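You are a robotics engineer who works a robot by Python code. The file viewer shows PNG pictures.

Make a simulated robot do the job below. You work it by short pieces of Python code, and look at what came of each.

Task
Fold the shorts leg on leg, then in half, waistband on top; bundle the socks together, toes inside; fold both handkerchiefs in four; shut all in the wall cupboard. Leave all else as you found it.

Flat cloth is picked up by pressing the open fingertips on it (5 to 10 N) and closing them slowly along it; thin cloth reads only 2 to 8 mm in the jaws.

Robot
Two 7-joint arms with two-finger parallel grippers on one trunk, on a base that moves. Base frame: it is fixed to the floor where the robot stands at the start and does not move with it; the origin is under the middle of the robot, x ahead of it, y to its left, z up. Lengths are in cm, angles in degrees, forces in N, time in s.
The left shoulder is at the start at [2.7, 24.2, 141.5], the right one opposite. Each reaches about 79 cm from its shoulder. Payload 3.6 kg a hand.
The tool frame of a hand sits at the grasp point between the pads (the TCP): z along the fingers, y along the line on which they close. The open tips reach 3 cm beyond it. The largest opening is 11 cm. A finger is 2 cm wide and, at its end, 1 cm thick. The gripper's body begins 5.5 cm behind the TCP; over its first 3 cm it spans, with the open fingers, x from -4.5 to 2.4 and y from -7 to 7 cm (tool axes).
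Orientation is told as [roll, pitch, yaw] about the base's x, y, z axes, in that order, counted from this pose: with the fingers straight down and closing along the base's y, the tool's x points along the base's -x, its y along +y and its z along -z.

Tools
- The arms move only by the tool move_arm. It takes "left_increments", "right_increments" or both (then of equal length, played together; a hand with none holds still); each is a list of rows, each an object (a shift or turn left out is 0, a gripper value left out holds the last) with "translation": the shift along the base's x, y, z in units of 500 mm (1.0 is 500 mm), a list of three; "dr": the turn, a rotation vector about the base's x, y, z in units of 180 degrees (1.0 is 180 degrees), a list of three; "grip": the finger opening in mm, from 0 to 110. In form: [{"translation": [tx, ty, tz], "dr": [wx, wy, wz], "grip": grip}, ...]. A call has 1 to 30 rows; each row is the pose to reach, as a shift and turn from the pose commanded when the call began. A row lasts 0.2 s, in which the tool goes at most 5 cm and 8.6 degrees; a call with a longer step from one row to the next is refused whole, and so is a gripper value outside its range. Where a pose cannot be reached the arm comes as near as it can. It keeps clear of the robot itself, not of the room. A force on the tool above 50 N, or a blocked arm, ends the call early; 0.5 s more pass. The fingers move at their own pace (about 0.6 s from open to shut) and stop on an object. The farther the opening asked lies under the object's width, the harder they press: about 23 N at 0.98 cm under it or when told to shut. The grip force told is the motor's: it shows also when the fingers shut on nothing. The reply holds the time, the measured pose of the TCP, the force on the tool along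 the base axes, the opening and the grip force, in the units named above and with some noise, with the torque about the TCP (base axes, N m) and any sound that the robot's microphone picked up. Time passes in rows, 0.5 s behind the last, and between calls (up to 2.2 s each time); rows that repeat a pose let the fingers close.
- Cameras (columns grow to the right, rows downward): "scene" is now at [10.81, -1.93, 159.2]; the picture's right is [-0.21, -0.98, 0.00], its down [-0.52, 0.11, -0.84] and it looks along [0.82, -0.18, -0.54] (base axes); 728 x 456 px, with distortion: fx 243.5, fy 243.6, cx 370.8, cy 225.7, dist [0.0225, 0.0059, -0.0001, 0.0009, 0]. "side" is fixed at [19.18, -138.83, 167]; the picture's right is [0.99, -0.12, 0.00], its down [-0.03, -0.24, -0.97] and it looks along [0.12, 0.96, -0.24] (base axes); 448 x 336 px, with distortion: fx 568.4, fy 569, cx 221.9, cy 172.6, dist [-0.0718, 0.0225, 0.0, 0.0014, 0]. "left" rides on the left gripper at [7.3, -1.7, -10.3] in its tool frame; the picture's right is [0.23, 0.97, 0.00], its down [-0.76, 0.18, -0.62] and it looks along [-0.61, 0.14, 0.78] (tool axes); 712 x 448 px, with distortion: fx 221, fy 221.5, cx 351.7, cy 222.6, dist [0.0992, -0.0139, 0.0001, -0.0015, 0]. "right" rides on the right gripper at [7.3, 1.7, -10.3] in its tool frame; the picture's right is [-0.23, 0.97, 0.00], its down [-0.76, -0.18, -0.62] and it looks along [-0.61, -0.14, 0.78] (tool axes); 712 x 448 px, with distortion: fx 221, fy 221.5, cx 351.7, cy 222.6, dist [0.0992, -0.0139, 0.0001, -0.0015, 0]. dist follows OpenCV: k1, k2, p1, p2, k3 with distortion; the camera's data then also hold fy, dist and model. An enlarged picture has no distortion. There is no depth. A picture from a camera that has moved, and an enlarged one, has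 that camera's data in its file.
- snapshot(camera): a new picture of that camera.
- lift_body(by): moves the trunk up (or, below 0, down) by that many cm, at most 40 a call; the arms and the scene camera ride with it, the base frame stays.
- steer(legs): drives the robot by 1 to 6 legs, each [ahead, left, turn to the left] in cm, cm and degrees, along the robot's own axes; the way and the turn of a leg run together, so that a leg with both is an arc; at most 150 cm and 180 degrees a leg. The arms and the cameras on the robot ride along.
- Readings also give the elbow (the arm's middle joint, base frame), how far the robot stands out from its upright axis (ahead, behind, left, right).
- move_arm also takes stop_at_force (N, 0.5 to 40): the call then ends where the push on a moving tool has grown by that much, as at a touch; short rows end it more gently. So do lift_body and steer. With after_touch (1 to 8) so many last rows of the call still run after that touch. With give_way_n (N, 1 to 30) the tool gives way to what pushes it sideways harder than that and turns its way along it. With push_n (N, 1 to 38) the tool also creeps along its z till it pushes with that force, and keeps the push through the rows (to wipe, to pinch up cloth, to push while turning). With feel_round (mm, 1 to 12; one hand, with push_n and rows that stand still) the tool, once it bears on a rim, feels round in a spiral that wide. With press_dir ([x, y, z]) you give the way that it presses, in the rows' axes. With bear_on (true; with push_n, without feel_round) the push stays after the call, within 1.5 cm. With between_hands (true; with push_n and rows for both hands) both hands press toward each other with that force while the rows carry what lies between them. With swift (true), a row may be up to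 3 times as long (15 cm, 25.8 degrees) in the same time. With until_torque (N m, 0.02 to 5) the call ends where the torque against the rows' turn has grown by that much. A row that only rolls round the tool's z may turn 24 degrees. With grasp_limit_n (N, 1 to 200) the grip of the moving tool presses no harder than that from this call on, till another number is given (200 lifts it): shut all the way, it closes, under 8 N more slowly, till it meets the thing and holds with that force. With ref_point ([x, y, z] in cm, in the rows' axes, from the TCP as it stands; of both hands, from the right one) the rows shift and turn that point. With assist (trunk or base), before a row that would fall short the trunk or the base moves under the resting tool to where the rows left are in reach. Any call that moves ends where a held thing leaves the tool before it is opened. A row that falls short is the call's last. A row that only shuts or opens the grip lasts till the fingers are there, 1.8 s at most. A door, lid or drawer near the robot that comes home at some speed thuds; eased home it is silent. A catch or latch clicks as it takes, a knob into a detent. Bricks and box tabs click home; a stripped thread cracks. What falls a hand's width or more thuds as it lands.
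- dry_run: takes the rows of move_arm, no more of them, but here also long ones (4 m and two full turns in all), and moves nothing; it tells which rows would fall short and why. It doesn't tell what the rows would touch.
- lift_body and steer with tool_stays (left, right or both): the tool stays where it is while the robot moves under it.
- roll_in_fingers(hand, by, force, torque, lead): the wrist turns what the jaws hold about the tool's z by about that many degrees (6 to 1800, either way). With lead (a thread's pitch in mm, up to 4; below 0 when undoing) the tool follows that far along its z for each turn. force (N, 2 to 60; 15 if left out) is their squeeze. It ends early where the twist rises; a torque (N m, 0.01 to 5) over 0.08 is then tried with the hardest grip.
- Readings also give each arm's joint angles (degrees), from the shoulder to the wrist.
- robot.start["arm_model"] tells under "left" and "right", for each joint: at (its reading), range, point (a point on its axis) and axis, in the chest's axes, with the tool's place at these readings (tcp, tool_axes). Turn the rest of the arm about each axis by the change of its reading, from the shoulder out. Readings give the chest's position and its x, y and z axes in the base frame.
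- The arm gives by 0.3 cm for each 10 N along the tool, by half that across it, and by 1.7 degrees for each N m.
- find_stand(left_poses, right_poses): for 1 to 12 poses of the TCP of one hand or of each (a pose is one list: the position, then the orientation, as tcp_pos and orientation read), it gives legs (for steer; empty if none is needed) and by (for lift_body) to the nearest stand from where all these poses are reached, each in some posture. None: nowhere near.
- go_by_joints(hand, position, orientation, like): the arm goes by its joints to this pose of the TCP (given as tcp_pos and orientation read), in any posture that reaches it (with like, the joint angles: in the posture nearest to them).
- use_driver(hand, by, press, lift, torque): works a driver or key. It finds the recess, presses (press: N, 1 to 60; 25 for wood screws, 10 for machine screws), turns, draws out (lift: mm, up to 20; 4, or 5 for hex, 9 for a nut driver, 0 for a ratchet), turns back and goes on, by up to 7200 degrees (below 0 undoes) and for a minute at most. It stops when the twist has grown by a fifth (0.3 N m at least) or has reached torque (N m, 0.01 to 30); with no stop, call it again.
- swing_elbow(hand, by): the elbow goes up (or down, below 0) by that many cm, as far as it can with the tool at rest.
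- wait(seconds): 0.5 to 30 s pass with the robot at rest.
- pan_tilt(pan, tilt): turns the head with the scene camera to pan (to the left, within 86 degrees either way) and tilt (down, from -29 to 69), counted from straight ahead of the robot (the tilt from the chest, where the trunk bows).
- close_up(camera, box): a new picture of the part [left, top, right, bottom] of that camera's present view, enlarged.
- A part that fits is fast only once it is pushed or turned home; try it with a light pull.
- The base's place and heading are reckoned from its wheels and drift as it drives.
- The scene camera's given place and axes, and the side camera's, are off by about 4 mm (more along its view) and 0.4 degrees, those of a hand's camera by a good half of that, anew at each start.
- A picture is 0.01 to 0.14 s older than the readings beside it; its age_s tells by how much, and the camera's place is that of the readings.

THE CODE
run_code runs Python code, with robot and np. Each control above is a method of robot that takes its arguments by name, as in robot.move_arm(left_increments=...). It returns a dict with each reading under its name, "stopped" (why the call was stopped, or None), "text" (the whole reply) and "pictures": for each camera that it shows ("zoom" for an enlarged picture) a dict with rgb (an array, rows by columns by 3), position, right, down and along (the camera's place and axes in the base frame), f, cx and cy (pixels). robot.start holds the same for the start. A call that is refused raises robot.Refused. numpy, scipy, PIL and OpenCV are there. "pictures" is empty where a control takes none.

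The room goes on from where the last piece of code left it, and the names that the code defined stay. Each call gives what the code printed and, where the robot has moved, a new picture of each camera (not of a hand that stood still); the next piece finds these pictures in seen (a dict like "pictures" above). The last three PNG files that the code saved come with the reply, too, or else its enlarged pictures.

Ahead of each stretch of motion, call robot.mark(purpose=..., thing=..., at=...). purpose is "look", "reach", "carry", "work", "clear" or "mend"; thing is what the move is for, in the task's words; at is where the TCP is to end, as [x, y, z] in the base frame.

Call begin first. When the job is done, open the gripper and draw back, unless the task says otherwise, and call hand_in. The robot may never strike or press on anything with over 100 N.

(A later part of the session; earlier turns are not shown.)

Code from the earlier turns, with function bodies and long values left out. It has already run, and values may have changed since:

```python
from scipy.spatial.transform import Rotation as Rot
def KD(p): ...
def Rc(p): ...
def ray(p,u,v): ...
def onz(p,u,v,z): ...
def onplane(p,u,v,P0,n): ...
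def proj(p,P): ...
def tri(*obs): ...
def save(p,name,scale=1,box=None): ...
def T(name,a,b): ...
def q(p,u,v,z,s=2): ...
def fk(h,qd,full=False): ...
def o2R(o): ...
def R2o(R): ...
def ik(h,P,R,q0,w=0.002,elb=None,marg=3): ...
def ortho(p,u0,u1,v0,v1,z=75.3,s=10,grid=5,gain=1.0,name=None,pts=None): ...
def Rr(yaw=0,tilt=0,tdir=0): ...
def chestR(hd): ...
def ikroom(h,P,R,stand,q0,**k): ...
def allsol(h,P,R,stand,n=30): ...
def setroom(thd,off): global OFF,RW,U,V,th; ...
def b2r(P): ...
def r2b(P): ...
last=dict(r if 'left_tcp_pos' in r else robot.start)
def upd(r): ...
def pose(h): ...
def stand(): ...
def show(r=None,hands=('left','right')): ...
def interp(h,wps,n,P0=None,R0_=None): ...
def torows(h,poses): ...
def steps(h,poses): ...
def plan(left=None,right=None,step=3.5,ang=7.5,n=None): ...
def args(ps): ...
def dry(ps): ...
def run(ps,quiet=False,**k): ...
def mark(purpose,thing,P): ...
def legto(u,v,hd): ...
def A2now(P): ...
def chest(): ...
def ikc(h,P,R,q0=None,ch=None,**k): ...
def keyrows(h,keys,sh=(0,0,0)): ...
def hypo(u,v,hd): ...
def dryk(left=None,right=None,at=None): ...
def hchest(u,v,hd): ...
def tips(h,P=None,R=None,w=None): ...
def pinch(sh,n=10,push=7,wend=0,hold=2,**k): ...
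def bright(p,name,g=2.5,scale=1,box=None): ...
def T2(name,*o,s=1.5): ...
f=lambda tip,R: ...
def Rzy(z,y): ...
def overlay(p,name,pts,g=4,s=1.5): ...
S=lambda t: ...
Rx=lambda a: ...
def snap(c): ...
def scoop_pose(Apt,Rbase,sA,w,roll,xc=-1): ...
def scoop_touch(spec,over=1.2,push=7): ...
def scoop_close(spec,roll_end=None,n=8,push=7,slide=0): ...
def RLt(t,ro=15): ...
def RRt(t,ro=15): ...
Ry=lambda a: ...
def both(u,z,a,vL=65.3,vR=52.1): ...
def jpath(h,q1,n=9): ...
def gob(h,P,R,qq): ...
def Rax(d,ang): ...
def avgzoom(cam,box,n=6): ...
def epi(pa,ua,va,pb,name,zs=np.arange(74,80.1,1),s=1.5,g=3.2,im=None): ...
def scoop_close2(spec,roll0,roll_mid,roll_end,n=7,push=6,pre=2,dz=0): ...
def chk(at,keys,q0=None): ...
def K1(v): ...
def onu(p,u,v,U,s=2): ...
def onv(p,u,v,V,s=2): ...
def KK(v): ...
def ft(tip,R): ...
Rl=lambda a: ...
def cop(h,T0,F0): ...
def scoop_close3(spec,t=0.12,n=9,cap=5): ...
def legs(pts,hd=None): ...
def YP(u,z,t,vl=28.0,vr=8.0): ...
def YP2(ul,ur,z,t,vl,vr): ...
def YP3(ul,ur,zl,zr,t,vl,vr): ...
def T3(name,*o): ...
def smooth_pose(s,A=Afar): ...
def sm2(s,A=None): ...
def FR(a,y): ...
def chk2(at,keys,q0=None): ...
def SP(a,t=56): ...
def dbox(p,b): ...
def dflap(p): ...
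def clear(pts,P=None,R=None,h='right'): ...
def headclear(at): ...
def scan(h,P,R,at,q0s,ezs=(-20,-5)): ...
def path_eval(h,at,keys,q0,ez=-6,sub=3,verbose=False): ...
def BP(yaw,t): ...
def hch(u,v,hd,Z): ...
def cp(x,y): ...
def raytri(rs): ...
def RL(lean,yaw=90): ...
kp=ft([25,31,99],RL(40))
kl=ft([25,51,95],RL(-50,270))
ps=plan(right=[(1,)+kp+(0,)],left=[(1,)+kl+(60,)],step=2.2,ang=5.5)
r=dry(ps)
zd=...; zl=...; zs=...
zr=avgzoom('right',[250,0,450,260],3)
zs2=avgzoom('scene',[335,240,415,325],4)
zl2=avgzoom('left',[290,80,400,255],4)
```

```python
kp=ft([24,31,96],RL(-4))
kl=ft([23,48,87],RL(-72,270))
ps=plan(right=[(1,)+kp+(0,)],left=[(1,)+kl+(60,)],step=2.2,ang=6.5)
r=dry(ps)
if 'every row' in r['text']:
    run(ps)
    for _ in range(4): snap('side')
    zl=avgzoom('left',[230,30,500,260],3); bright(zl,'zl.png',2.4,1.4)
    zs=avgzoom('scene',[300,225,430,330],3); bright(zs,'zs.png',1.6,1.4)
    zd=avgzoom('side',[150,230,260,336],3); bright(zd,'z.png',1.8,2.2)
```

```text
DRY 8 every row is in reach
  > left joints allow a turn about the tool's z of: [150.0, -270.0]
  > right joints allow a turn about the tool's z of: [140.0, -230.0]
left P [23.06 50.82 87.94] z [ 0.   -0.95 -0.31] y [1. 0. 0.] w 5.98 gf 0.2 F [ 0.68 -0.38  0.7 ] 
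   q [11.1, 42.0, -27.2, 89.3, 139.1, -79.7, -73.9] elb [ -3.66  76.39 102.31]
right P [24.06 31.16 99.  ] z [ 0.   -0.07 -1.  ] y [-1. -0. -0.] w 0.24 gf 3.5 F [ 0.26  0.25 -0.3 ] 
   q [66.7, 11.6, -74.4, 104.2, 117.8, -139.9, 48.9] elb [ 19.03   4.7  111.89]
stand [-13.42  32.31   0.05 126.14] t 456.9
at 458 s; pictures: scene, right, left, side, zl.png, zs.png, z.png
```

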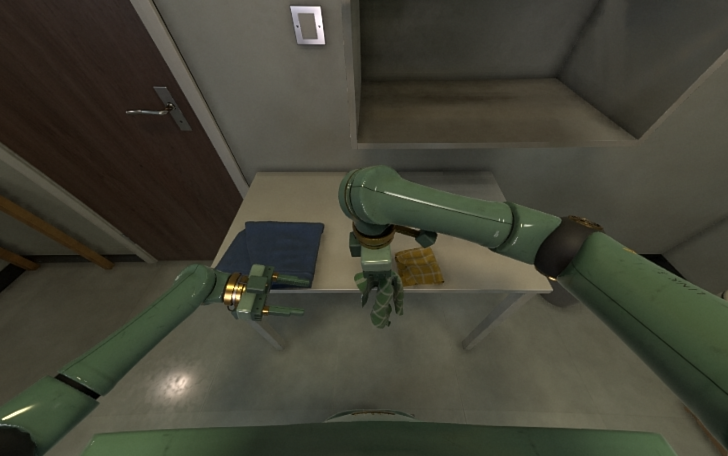

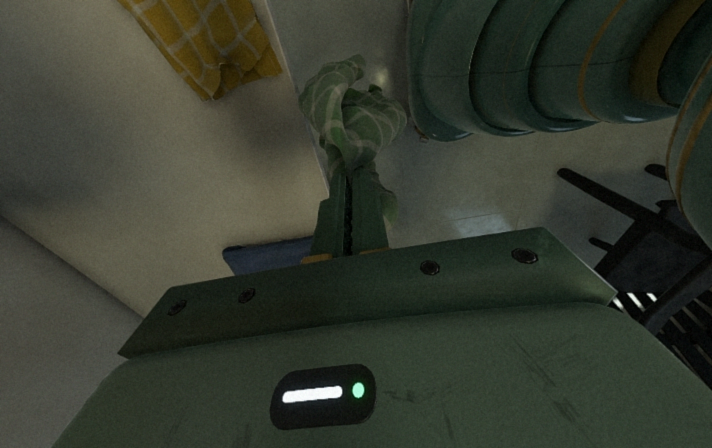

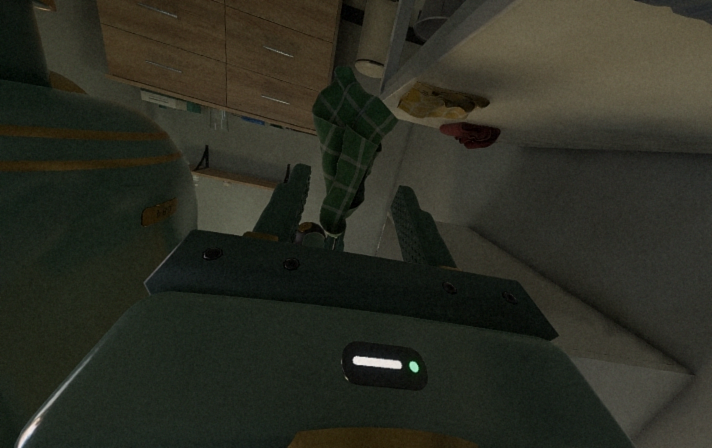

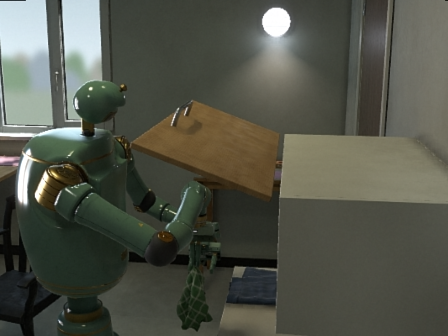

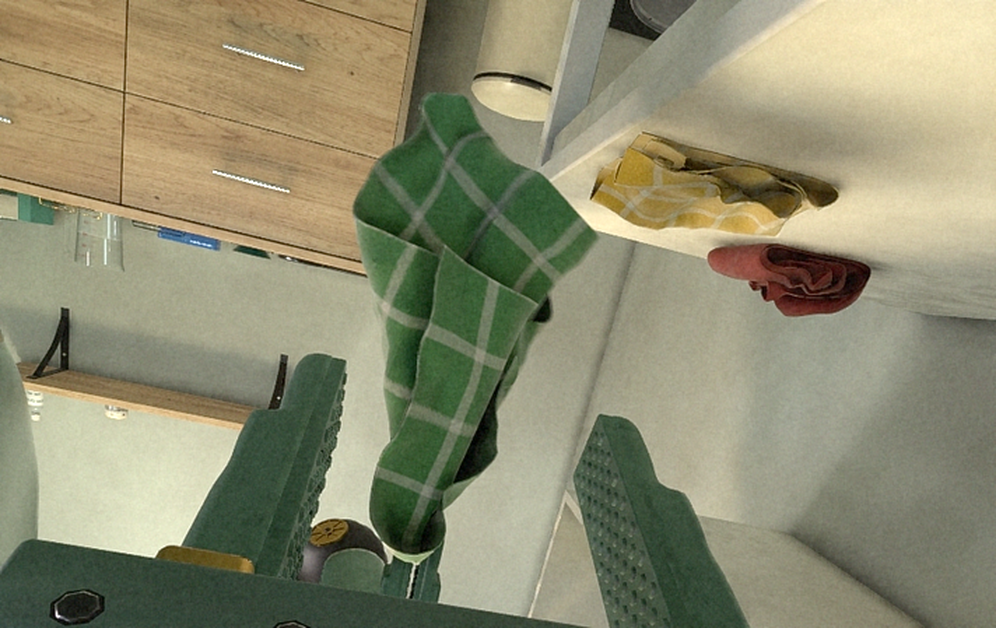

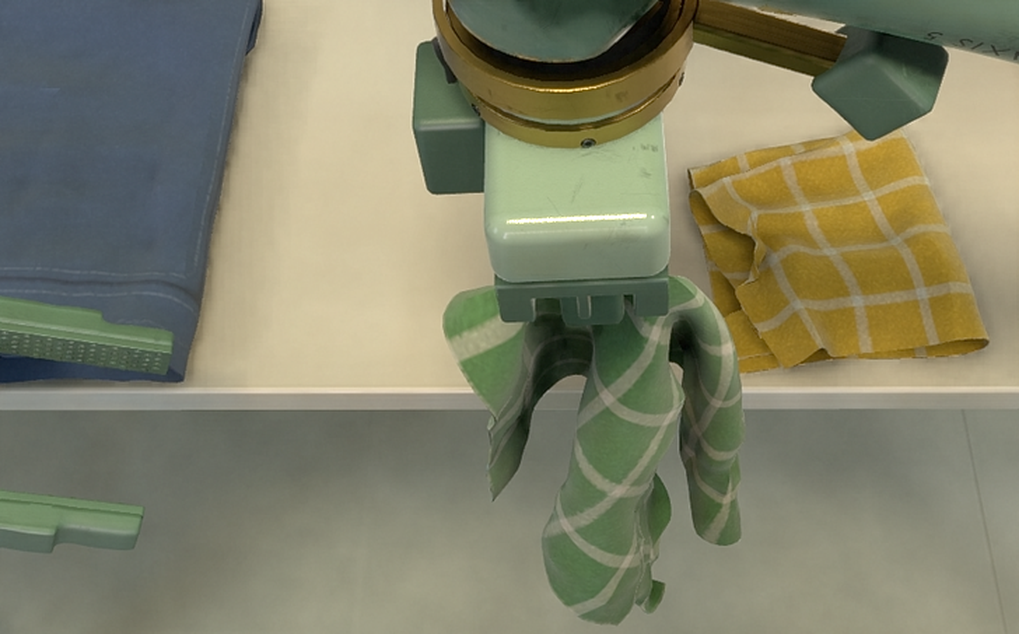

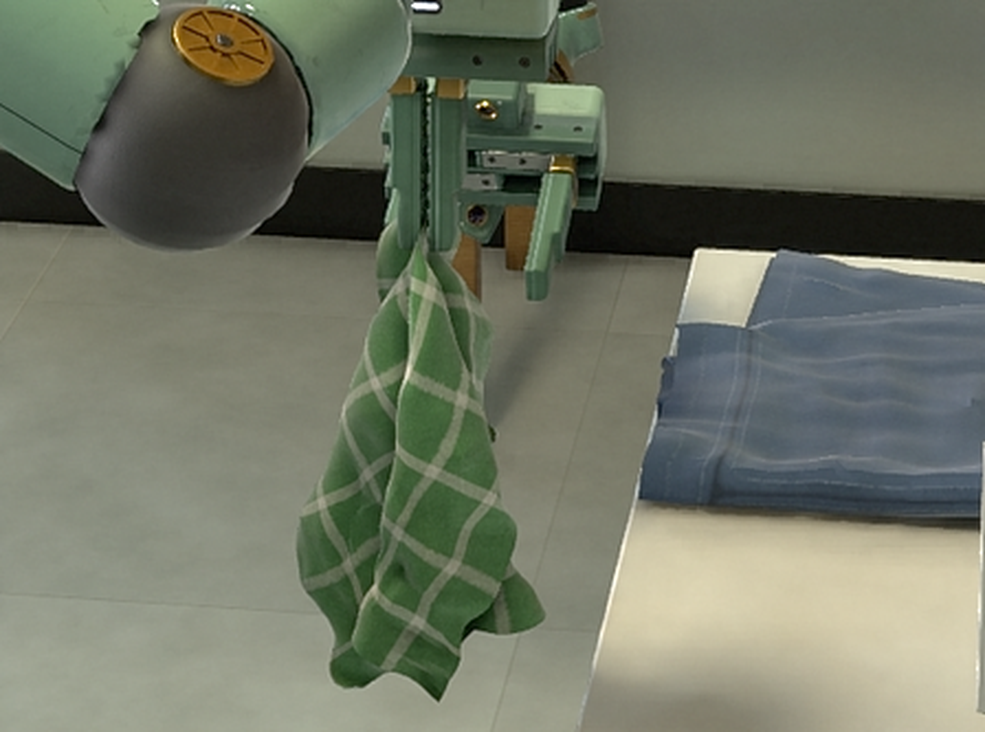

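```python
A_=T3('corner A',(zl,443,244,1.4),(zs,493,500,1.4))
A1_=T3('hem stripe1',(zl,429,320,1.4),(zs,488,468,1.4))
A2_=T3('hem stripe2',(zl,410,405,1.4),(zs,492,420,1.4))
A3_=T3('side edge',(zl,538,305,1.4),(zs,530,420,1.4))
A4_=T3('side edge b',(zl,496,284,1.4),(zs,517,465,1.4))
```

```text
corner A [22.14 34.47 82.66] [0.12, 0.12]
hem stripe1 [22.19 34.58 85.71] [0.1, 0.1]
hem stripe2 [22.24 34.31 89.54] [0.07, 0.07]
side edge [26.03 33.16 83.74] [1.02, 1.02]
side edge b [24.08 33.59 83.39] [0.84, 0.84]
at 458 s; pictures: none, as the robot has not moved
```

```python
def Rz(a): return Rot.from_euler('z',a,degrees=True).as_matrix()
Pn,Rn=pose('right'); ax_=np.array([24,31,0.]); D_=Rz(-55); sh=np.array([-1.5,0,1.5])
kp=(D_@(Pn-ax_)+ax_+sh,D_@Rn)
A2=D_@(A_-ax_)+ax_+sh; dd=np.array([np.cos(np.radians(-70)),np.sin(np.radians(-70)),0]); print(A2)
Rl=Rz(20)@RL(-86,270)
kl=ft(A2-dd*3.5+[0,0,1.7],Rl)
ps=plan(right=[(1,)+kp+(0,)],left=[(1,)+kl+(42,)],step=2.0,ang=5)
r=dry(ps)
if 'every row' in r['text']:
    mark('mend','green handkerchief',ft(A2+dd*3+[0,0,1.7],Rl)[0])
    run(ps)
    for _ in range(4): snap('side')
    zl=avgzoom('left',[230,30,500,260],3); bright(zl,'zl.png',2.4,1.4)
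    zs=avgzoom('scene',[310,245,420,335],3); bright(zs,'zs.png',1.6,1.4)
    zd=avgzoom('side',[150,230,260,336],3); bright(zd,'z.png',1.8,2.2)
```

```text
[24.27 34.51 84.16]
DRY 13 every row is in reach
  > left joints allow a turn about the tool's z of: [100.0, -290.0]
  > right joints allow a turn about the tool's z of: [130.0, -290.0]
left P [22.05 40.69 86.01] z [ 0.34 -0.94 -0.07] y [0.94 0.34 0.  ] w 4.2 gf 0.0 F [0.57 0.21 0.3 ] 
   q [-3.6, 22.3, -20.8, 93.0, 129.3, -57.4, -88.9] elb [-10.5   67.46  96.62]
right P [ 22.61  31.08 100.49] z [-0.05 -0.04 -1.  ] y [-0.58  0.82 -0.  ] w 0.24 gf 3.6 F [ 0.18  0.14 -0.4 ] 
   q [75.4, 14.4, -81.2, 106.7, 120.4, -126.2, 99.5] elb [ 20.62   3.23 116.  ]
stand [-13.42  32.31   0.05 126.1 ] t 460.9
at 461 s; pictures: scene, right, left, side, zl.png, zs.png, z.png
```

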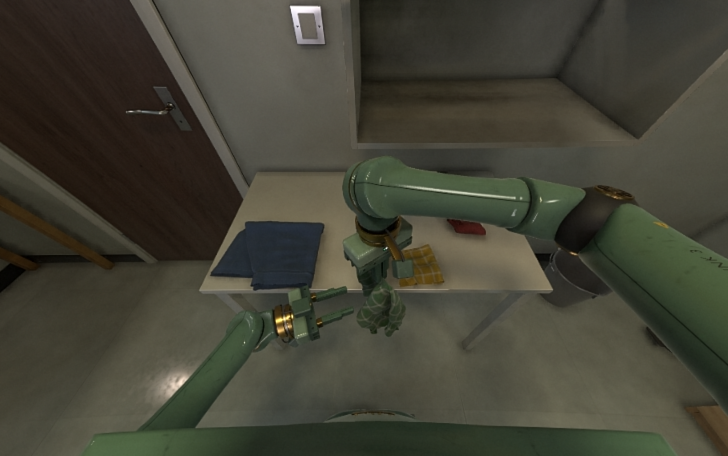

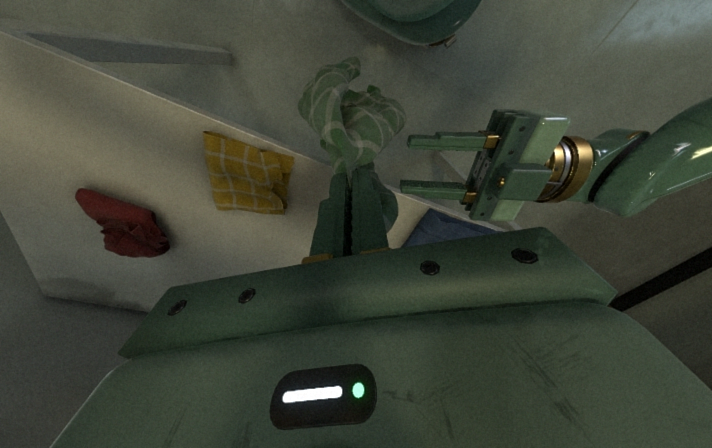

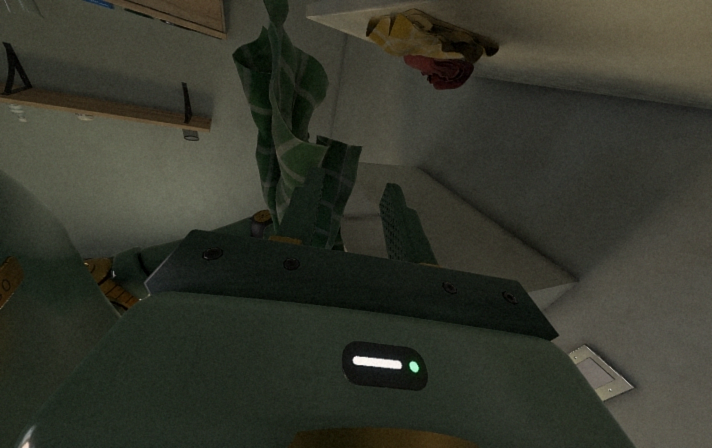

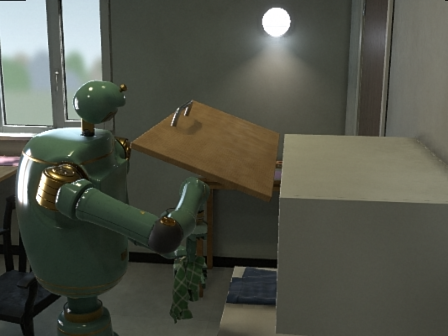

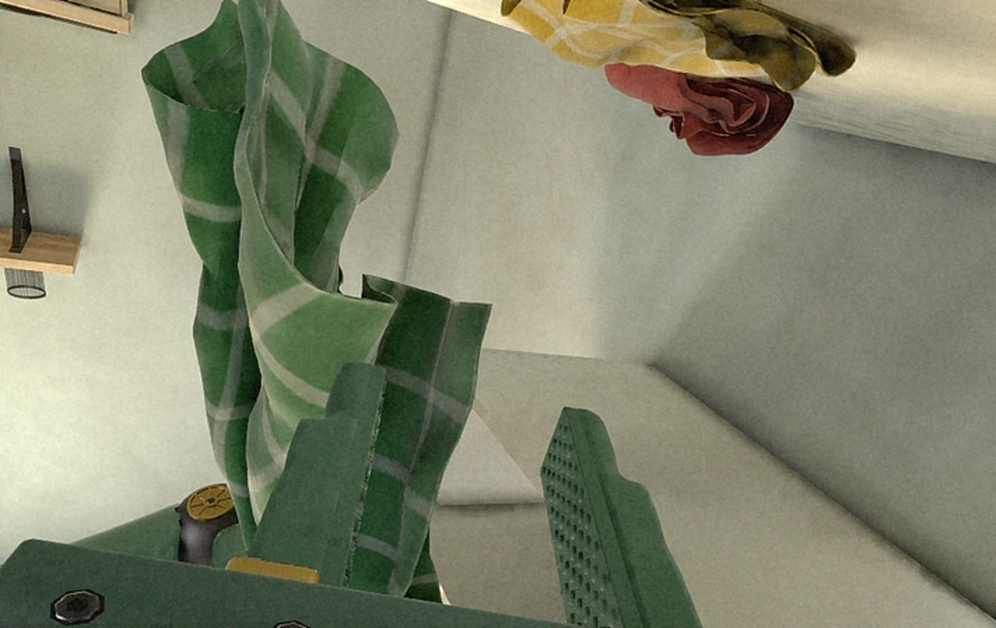

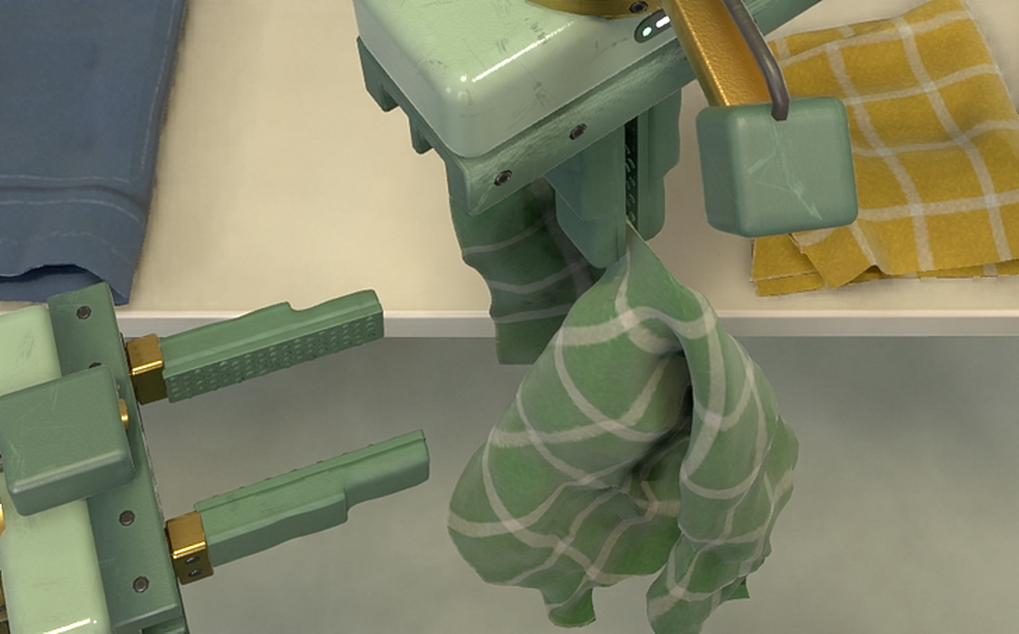

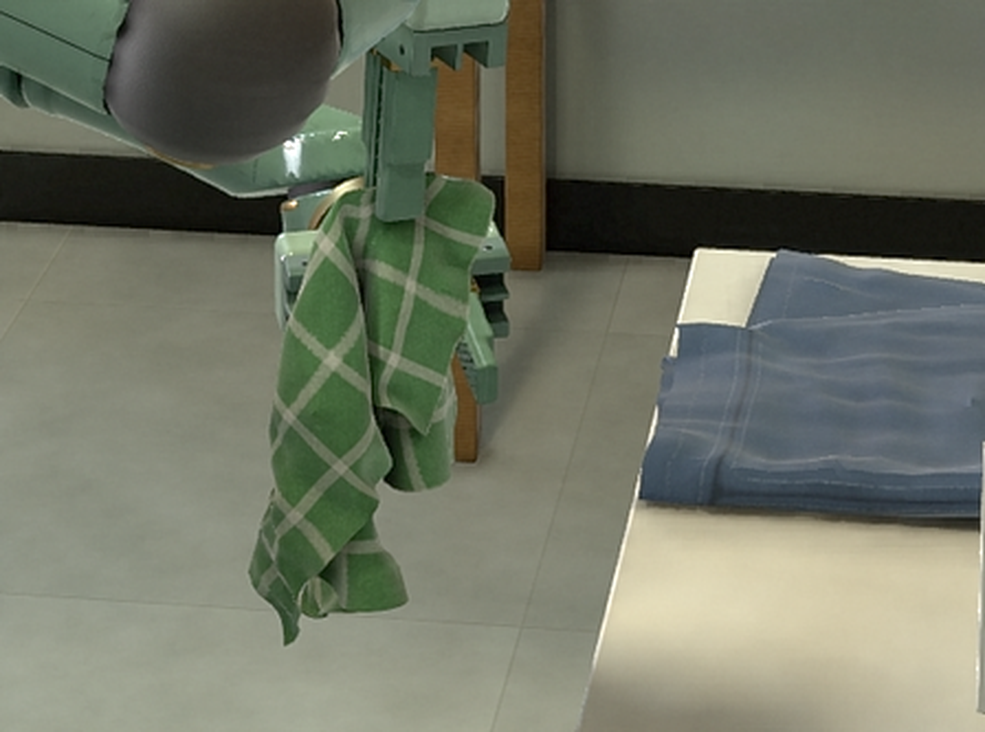

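```python
A_=T3('corner A',(zl,490,305,1.4),(zs,497,363,1.4))
T3('hem s1',(zl,472,408,1.4),(zs,494,322,1.4))
T3('hem s2',(zl,430,505,1.4),(zs,488,287,1.4))
def onz2(p,x,y,z,s): return b2r(onz(p,(x+.5)/s-.5,(y+.5)/s-.5,z))
print(onz2(zs,535,365,A_[2]+.2,1.4))
Pl,Rl_=pose('left'); print('in tool',Rl_.T@(A_-Pl))
# side edge stripe crossings seen by the left camera, taken on the corner's height
for x,y in ((456,302),(410,288),(363,276)): print([onz2(zl,x,y,A_[2]+dz,1.4) for dz in (0,.5,1.)])
```

```text
corner A [24.54 34.39 84.09] [0.3, 0.3]
hem s1 [24.69 34.47 87.09] [0.36, 0.36]
hem s2 [24.14 34.53 90.62] [0.28, 0.28]
[24.09 32.91 84.29]
in tool [1.46 0.16 6.89]
[array([23.56, 35.01, 84.09]), array([24.31, 33.33, 84.59]), array([25.06, 31.65, 85.09])]
[array([22.53, 34.29, 84.09]), array([23.17, 32.53, 84.59]), array([23.8 , 30.77, 85.09])]
[array([21.41, 33.76, 84.09]), array([21.92, 31.94, 84.59]), array([22.43, 30.13, 85.09])]
at 461 s; pictures: none, as the robot has not moved
```

```python
Rl=Rz(2)@RL(-86,270); dd=Rl[:,2]
kl=ft(A_+dd*3.0+[-.55,0,1.6],Rl)
ps=plan(left=[(.5,)+ft(A_-dd*1.0+[-.6,0,1.6],Rz(8)@RL(-86,270))+(42,),(1,)+kl+(42,)],step=1.6,ang=4)
ps['left']+=[kl+(28,),kl+(14,),kl+(0,),kl+(0,),kl+(0,)]
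r=dry(ps)
if 'every row' in r['text']:
    run(ps)
    zl=avgzoom('left',[230,30,500,260],3); bright(zl,'zl.png',2.4,1.4)
    zs=avgzoom('scene',[310,245,420,335],3); bright(zs,'zs.png',1.6,1.4)
```

```text
DRY 12 every row is in reach
  > left joints allow a turn about the tool's z of: [100.0, -280.0]
left P [23.98 34.34 85.77] z [ 0.03 -1.   -0.07] y [ 1.    0.03 -0.  ] w 0.17 gf 23.0 F [ 0.12 -0.08  0.1 ] 
   q [13.8, 17.5, -31.9, 77.5, 132.9, -72.9, -82.7] elb [-1.69 64.46 96.38]
stand [-13.42  32.31   0.05 126.11] t 464.2
at 465 s; pictures: scene, left, side, zl.png, zs.png
```

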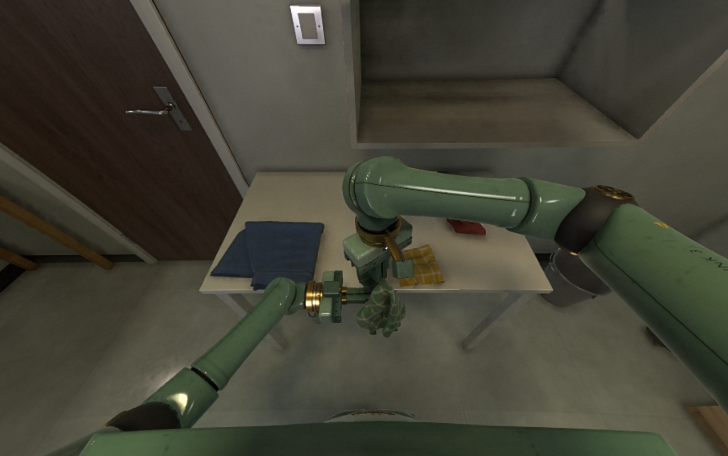

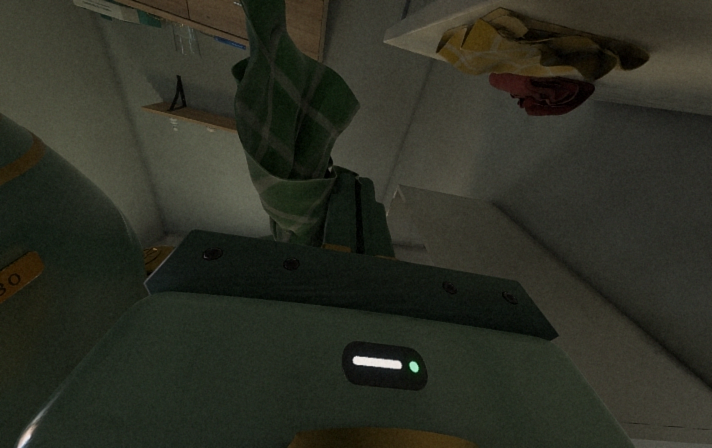

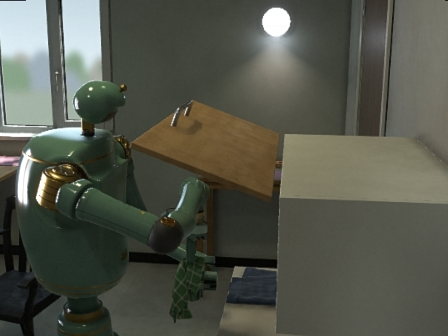

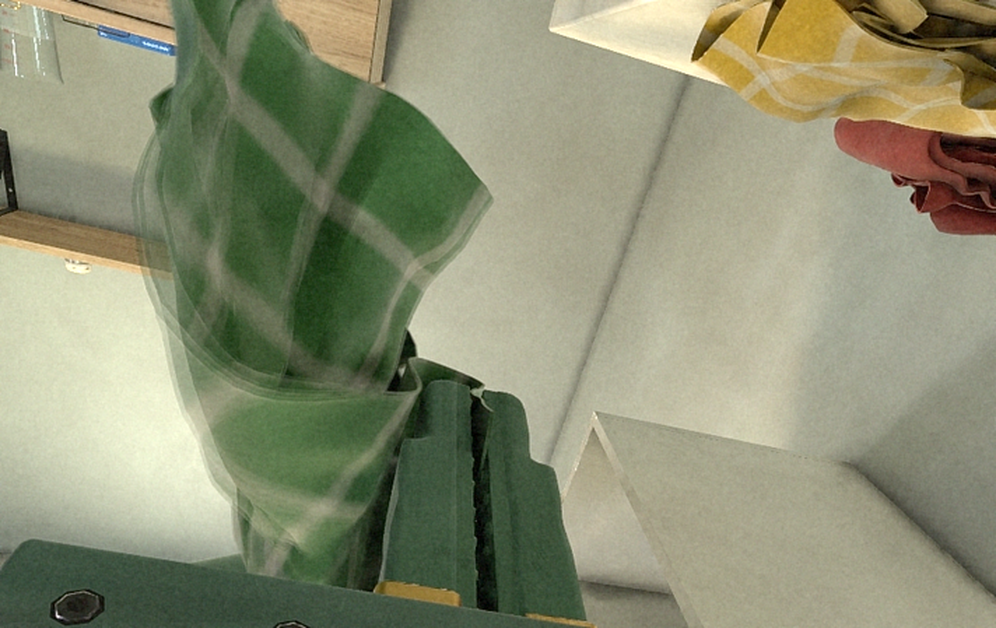

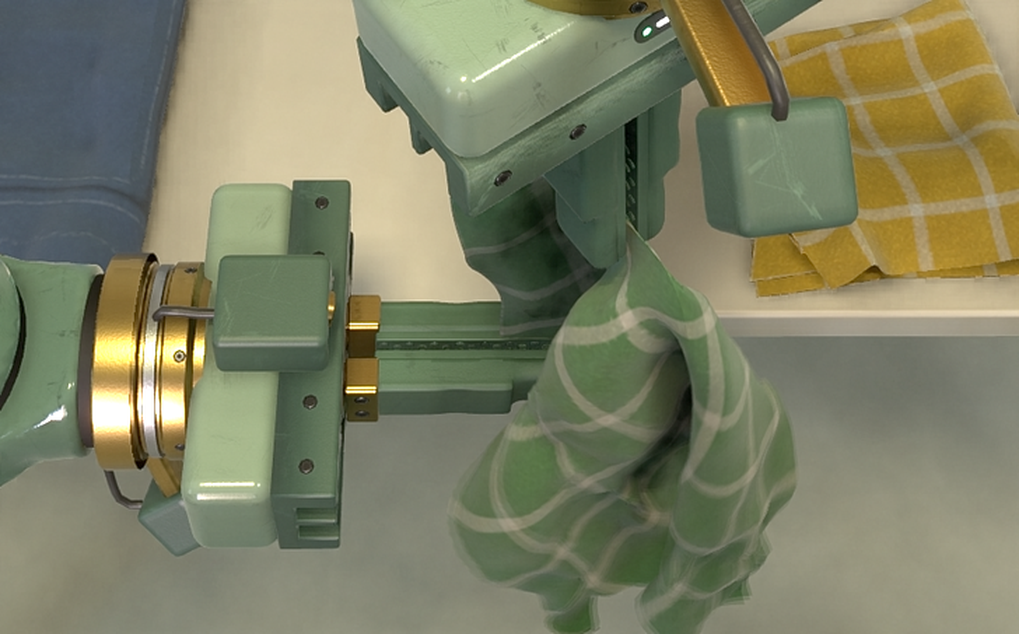

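```python
Pr,Rr_=pose('right'); Pl,Rl_=pose('left')
kl=ft([21,40,108],RL(-12,270))
ps=plan(right=[(.1,Pr,Rr_,35),(.22,Pr+[0,-2.5,2],Rr_,42),(.6,)+ft([22,19,96],RL(30,65))+(42,),(1,)+ft([21,22,87],RL(72))+(50,)],
        left=[(.15,Pl,Rl_,0),(.55,)+ft([23,39,93],RL(-55,270))+(0,),(1,)+kl+(0,)],step=3,ang=7)
r=dry(ps)
if 'every row' in r['text']:
    mark('mend','green handkerchief',kl[0])
    run(ps)
    for _ in range(6): snap('side')
    zr=avgzoom('right',[180,0,540,260],3); bright(zr,'zr.png',2.4,1.4)
    zs=avgzoom('scene',[270,205,440,345],3); bright(zs,'zs.png',1.6,1.4)
    zd=avgzoom('side',[130,190,270,336],3); bright(zd,'z.png',1.8,2.2)
```

```text
DRY 20 every row is in reach
  > left joints allow a turn about the tool's z of: [240.0, -200.0]
  > right joints allow a turn about the tool's z of: [270.0, -130.0]
left P [ 21.02  40.63 110.87] z [ 0.01 -0.2  -0.98] y [1.   0.   0.01] w 0.17 gf 22.9 F [-0.27  0.87 -0.7 ] 
   q [84.5, 35.4, -71.3, 126.9, 127.9, -114.2, 38.0] elb [ 17.97  72.31 121.91]
right P [21.03 19.18 87.9 ] z [ 0.    0.95 -0.3 ] y [-1.  0.  0.] w 4.87 gf 0.1 F [0.1  0.02 0.4 ] 
   q [3.7, 29.7, -17.3, 96.2, 125.3, -84.7, -64.1] elb [-6.61 -6.54 98.38]
stand [-13.42  32.31   0.05 126.14] t 470.2
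at 472 s; pictures: scene, right, left, side, zr.png, zs.png, z.png
```

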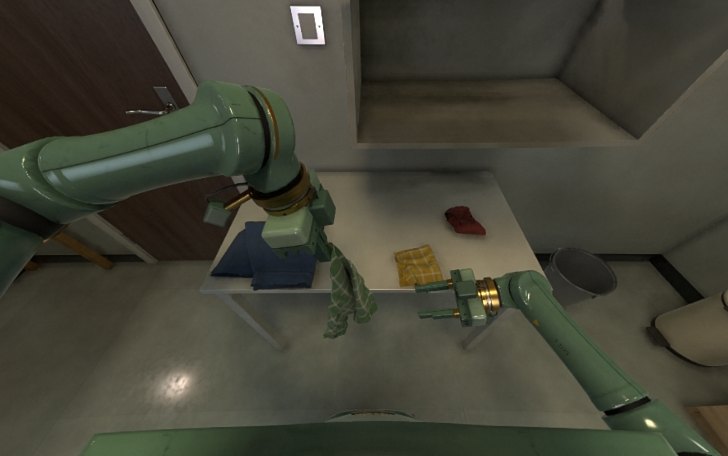

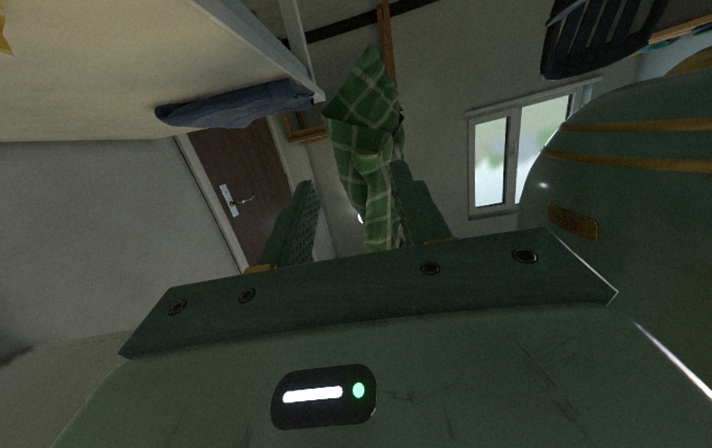

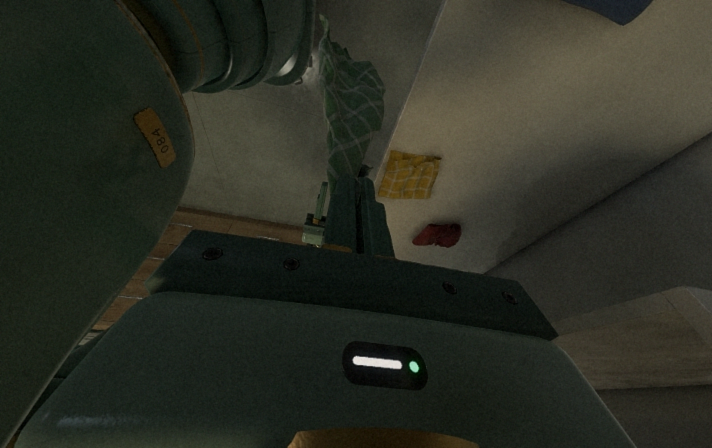

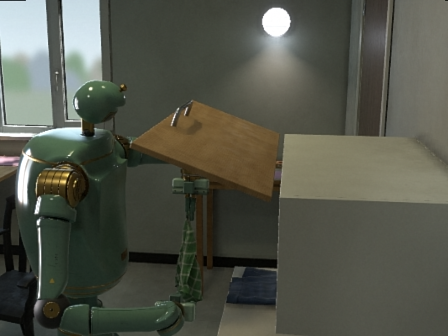

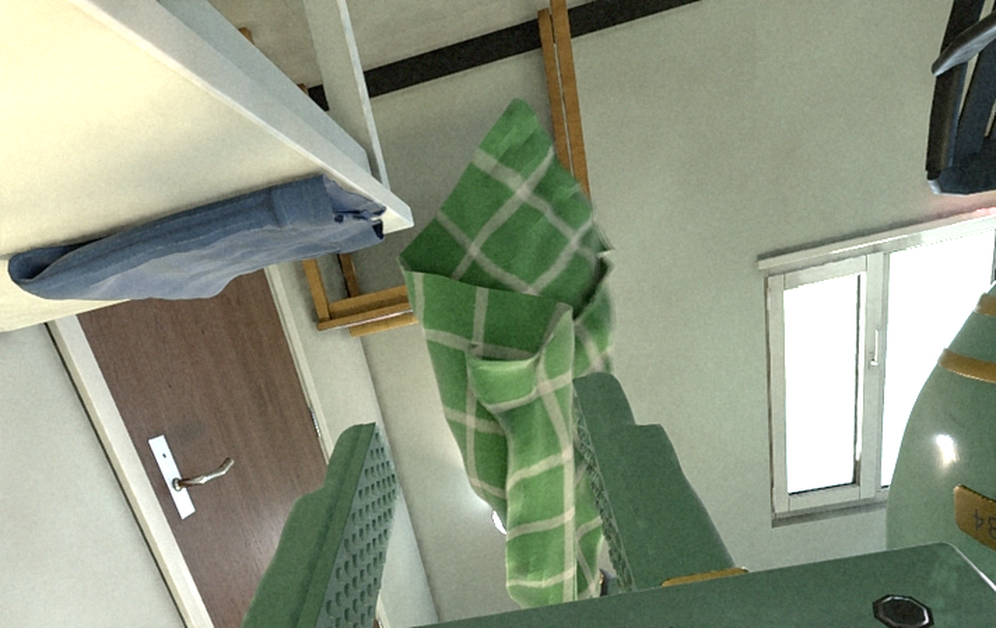

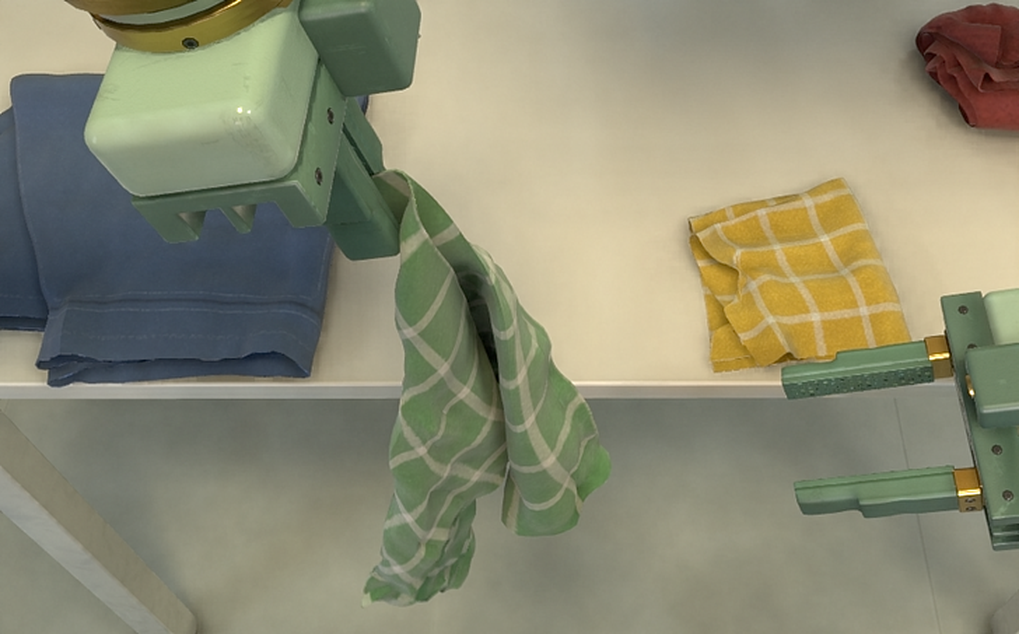

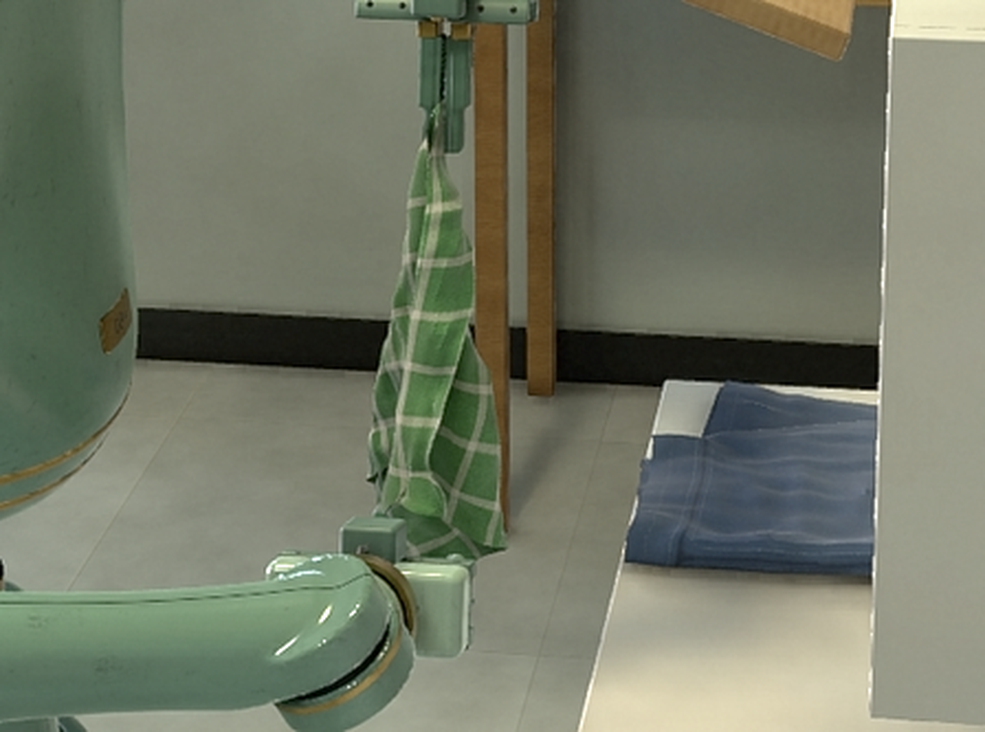

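```python
zr=avgzoom('right',[310,110,430,260],4); bright(zr,'zr.png',2.4,1.6)
zs=avgzoom('scene',[335,270,395,330],4); bright(zs,'zs.png',1.6,1.4)
zd=avgzoom('side',[165,245,215,310],4); bright(zd,'z.png',1.8,2.2)
```

```text
at 472 s; pictures: zr.png, zs.png, z.png
```

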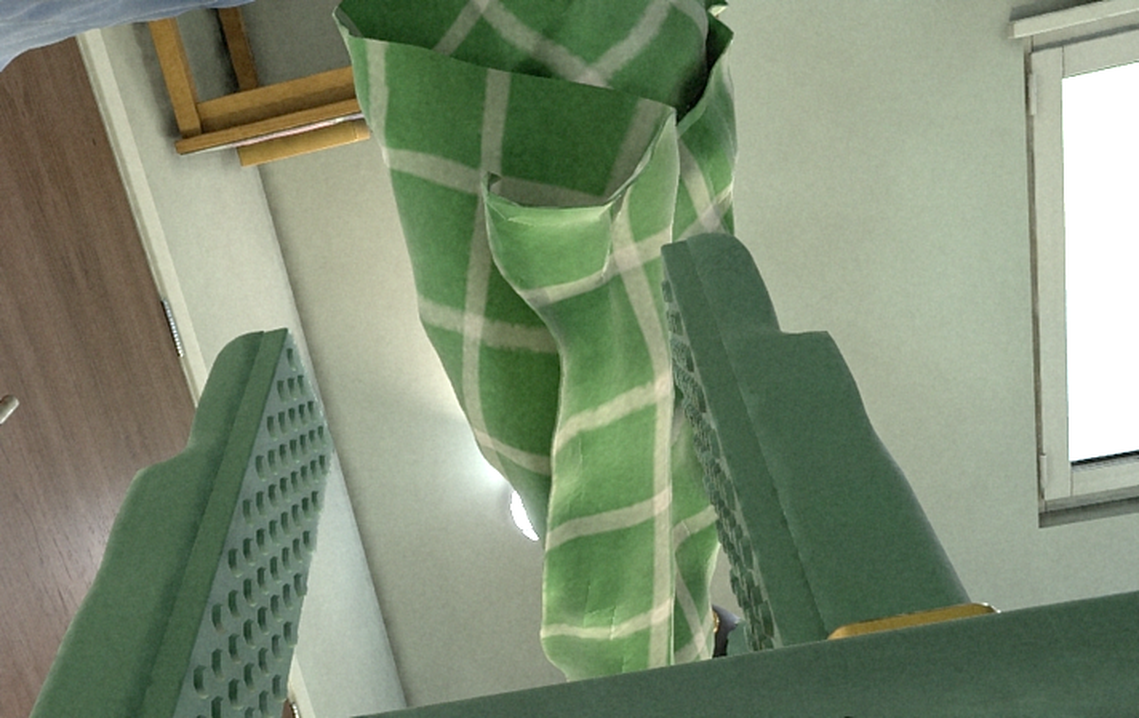

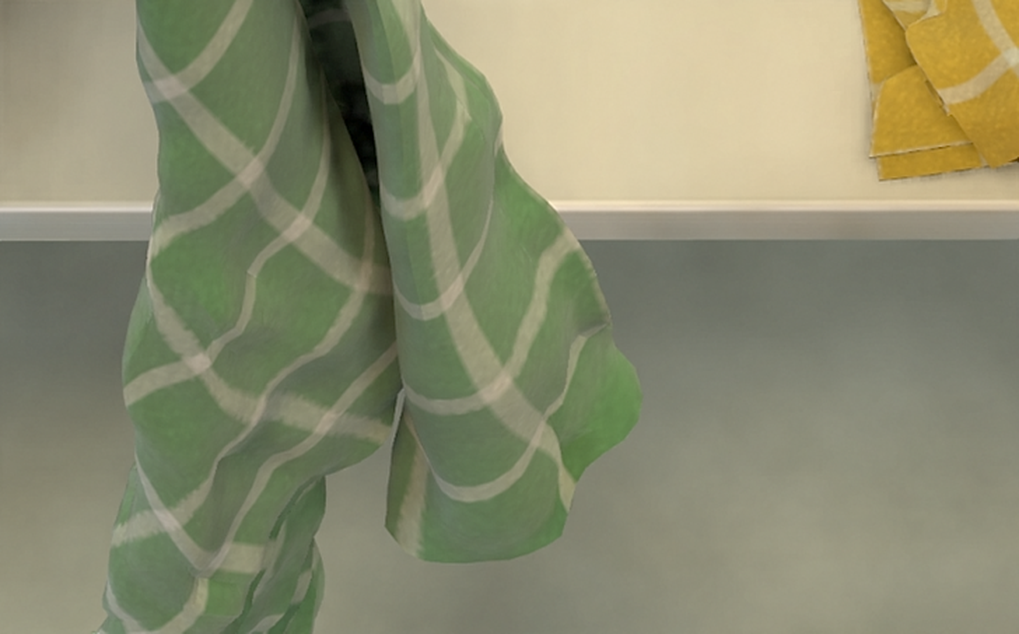

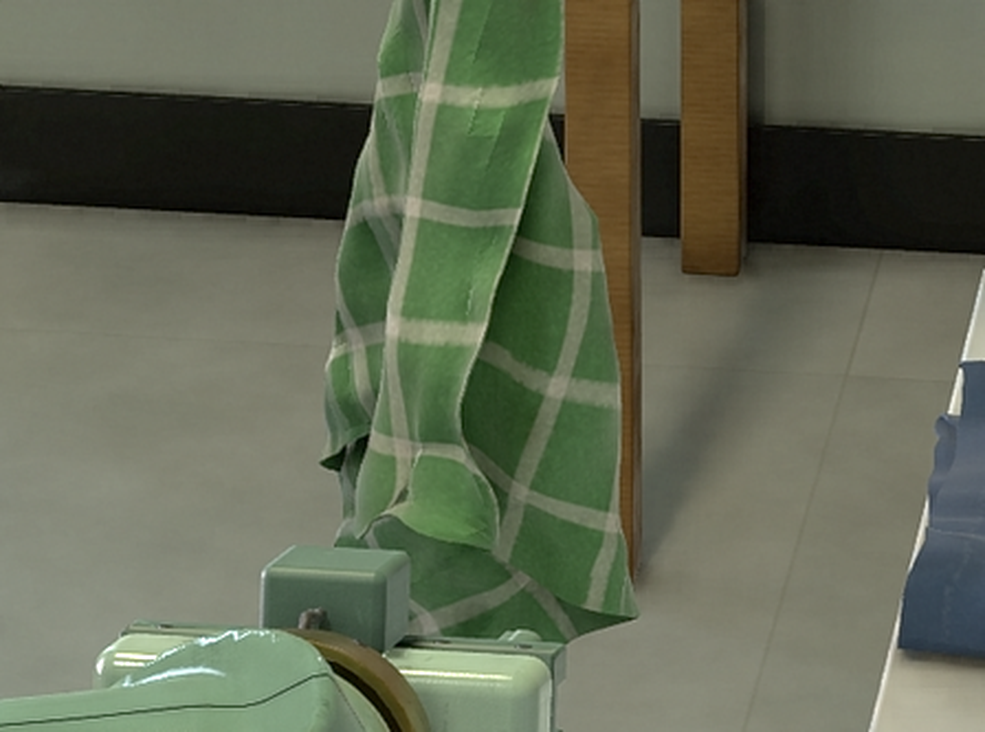

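```python
h1=T3('hem s1',(zr,535,303,1.6),(zs,607,327,1.4)); T3('  side',(zr,535,303,1.6),(zd,468,457,2.2))
h2=T3('hem s2',(zr,555,438,1.6),(zs,570,235,1.4))
c1=T3('col1 s1',(zr,628,258,1.6),(zs,548,425,1.4))
c2=T3('col1 s2',(zr,660,385,1.6),(zs,500,388,1.4))
T3('corner',(zr,490,190,1.6),(zs,640,390,1.4))
T3('side edge col1',(zr,622,200,1.6),(zs,570,490,1.4))
T3('ridge bottom',(zr,676,112,1.6),(zs,415,555,1.4))
```

```text
hem s1 [21.07 31.65 87.92] [0.39, 0.39]
  side [20.98 33.33 87.97] [0.17, 0.17]
hem s2 [21.41 32.48 91.4 ] [0.52, 0.52]
col1 s1 [18.97 32.86 87.57] [0.51, 0.51]
col1 s2 [18.58 33.79 90.85] [0.4, 0.4]
corner [21.16 30.85 85.18] [0.05, 0.05]
side edge col1 [18.54 32.39 86.11] [0.13, 0.13]
ridge bottom [17.2  35.64 84.76] [0.55, 0.55]
at 472 s; pictures: none, as the robot has not moved
```

```python
Pl,Rl_=pose('left'); ax_=np.array([21,40,0.]); D_=Rz(-38); sh=np.array([4.5,0,0])
kl=(D_@(Pl-ax_)+ax_+sh,D_@Rl_)
B2=D_@(np.array([21.1,31.5,87.1])-ax_)+ax_+sh; print(B2)
Rg=Rz(18)@RL(84); dd=Rg[:,2]
kr=ft(B2-dd*3.0,Rg)
ps=plan(right=[(1,)+kr+(48,)],left=[(1,)+kl+(0,)],step=1.6,ang=4)
r=dry(ps)
if 'every row' in r['text']:
    mark('mend','green handkerchief',ft(B2+dd*3,Rg)[0])
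    run(ps)
    for _ in range(6): snap('side')
    zr=avgzoom('right',[230,30,480,250],3); bright(zr,'zr.png',2.4,1.4)
    zs=avgzoom('scene',[330,265,430,335],3); bright(zs,'zs.png',1.6,1.4)
```

```text
[20.35 33.24 87.1 ]
DRY 12 every row is in reach
  > left joints allow a turn about the tool's z of: [190.0, -240.0]
  > right joints allow a turn about the tool's z of: [260.0, -130.0]
left P [ 25.95  40.46 110.93] z [-0.13 -0.16 -0.98] y [ 0.79 -0.61 -0.  ] w 0.17 gf 22.6 F [-0.47  0.32 -0.3 ] 
   q [81.1, 29.1, -66.2, 109.6, 138.7, -127.8, -2.9] elb [ 19.25  69.39 120.09]
right P [22.19 27.54 87.78] z [-0.31  0.95 -0.11] y [-0.95 -0.31 -0.01] w 4.87 gf 0.0 F [-0.2  -0.04  0.6 ] 
   q [20.5, 17.8, -30.0, 74.0, 139.5, -102.2, -68.0] elb [ 1.79  0.05 97.51]
stand [-13.42  32.31   0.05 126.09] t 475.2
at 476 s; pictures: scene, right, left, side, zr.png, zs.png
```

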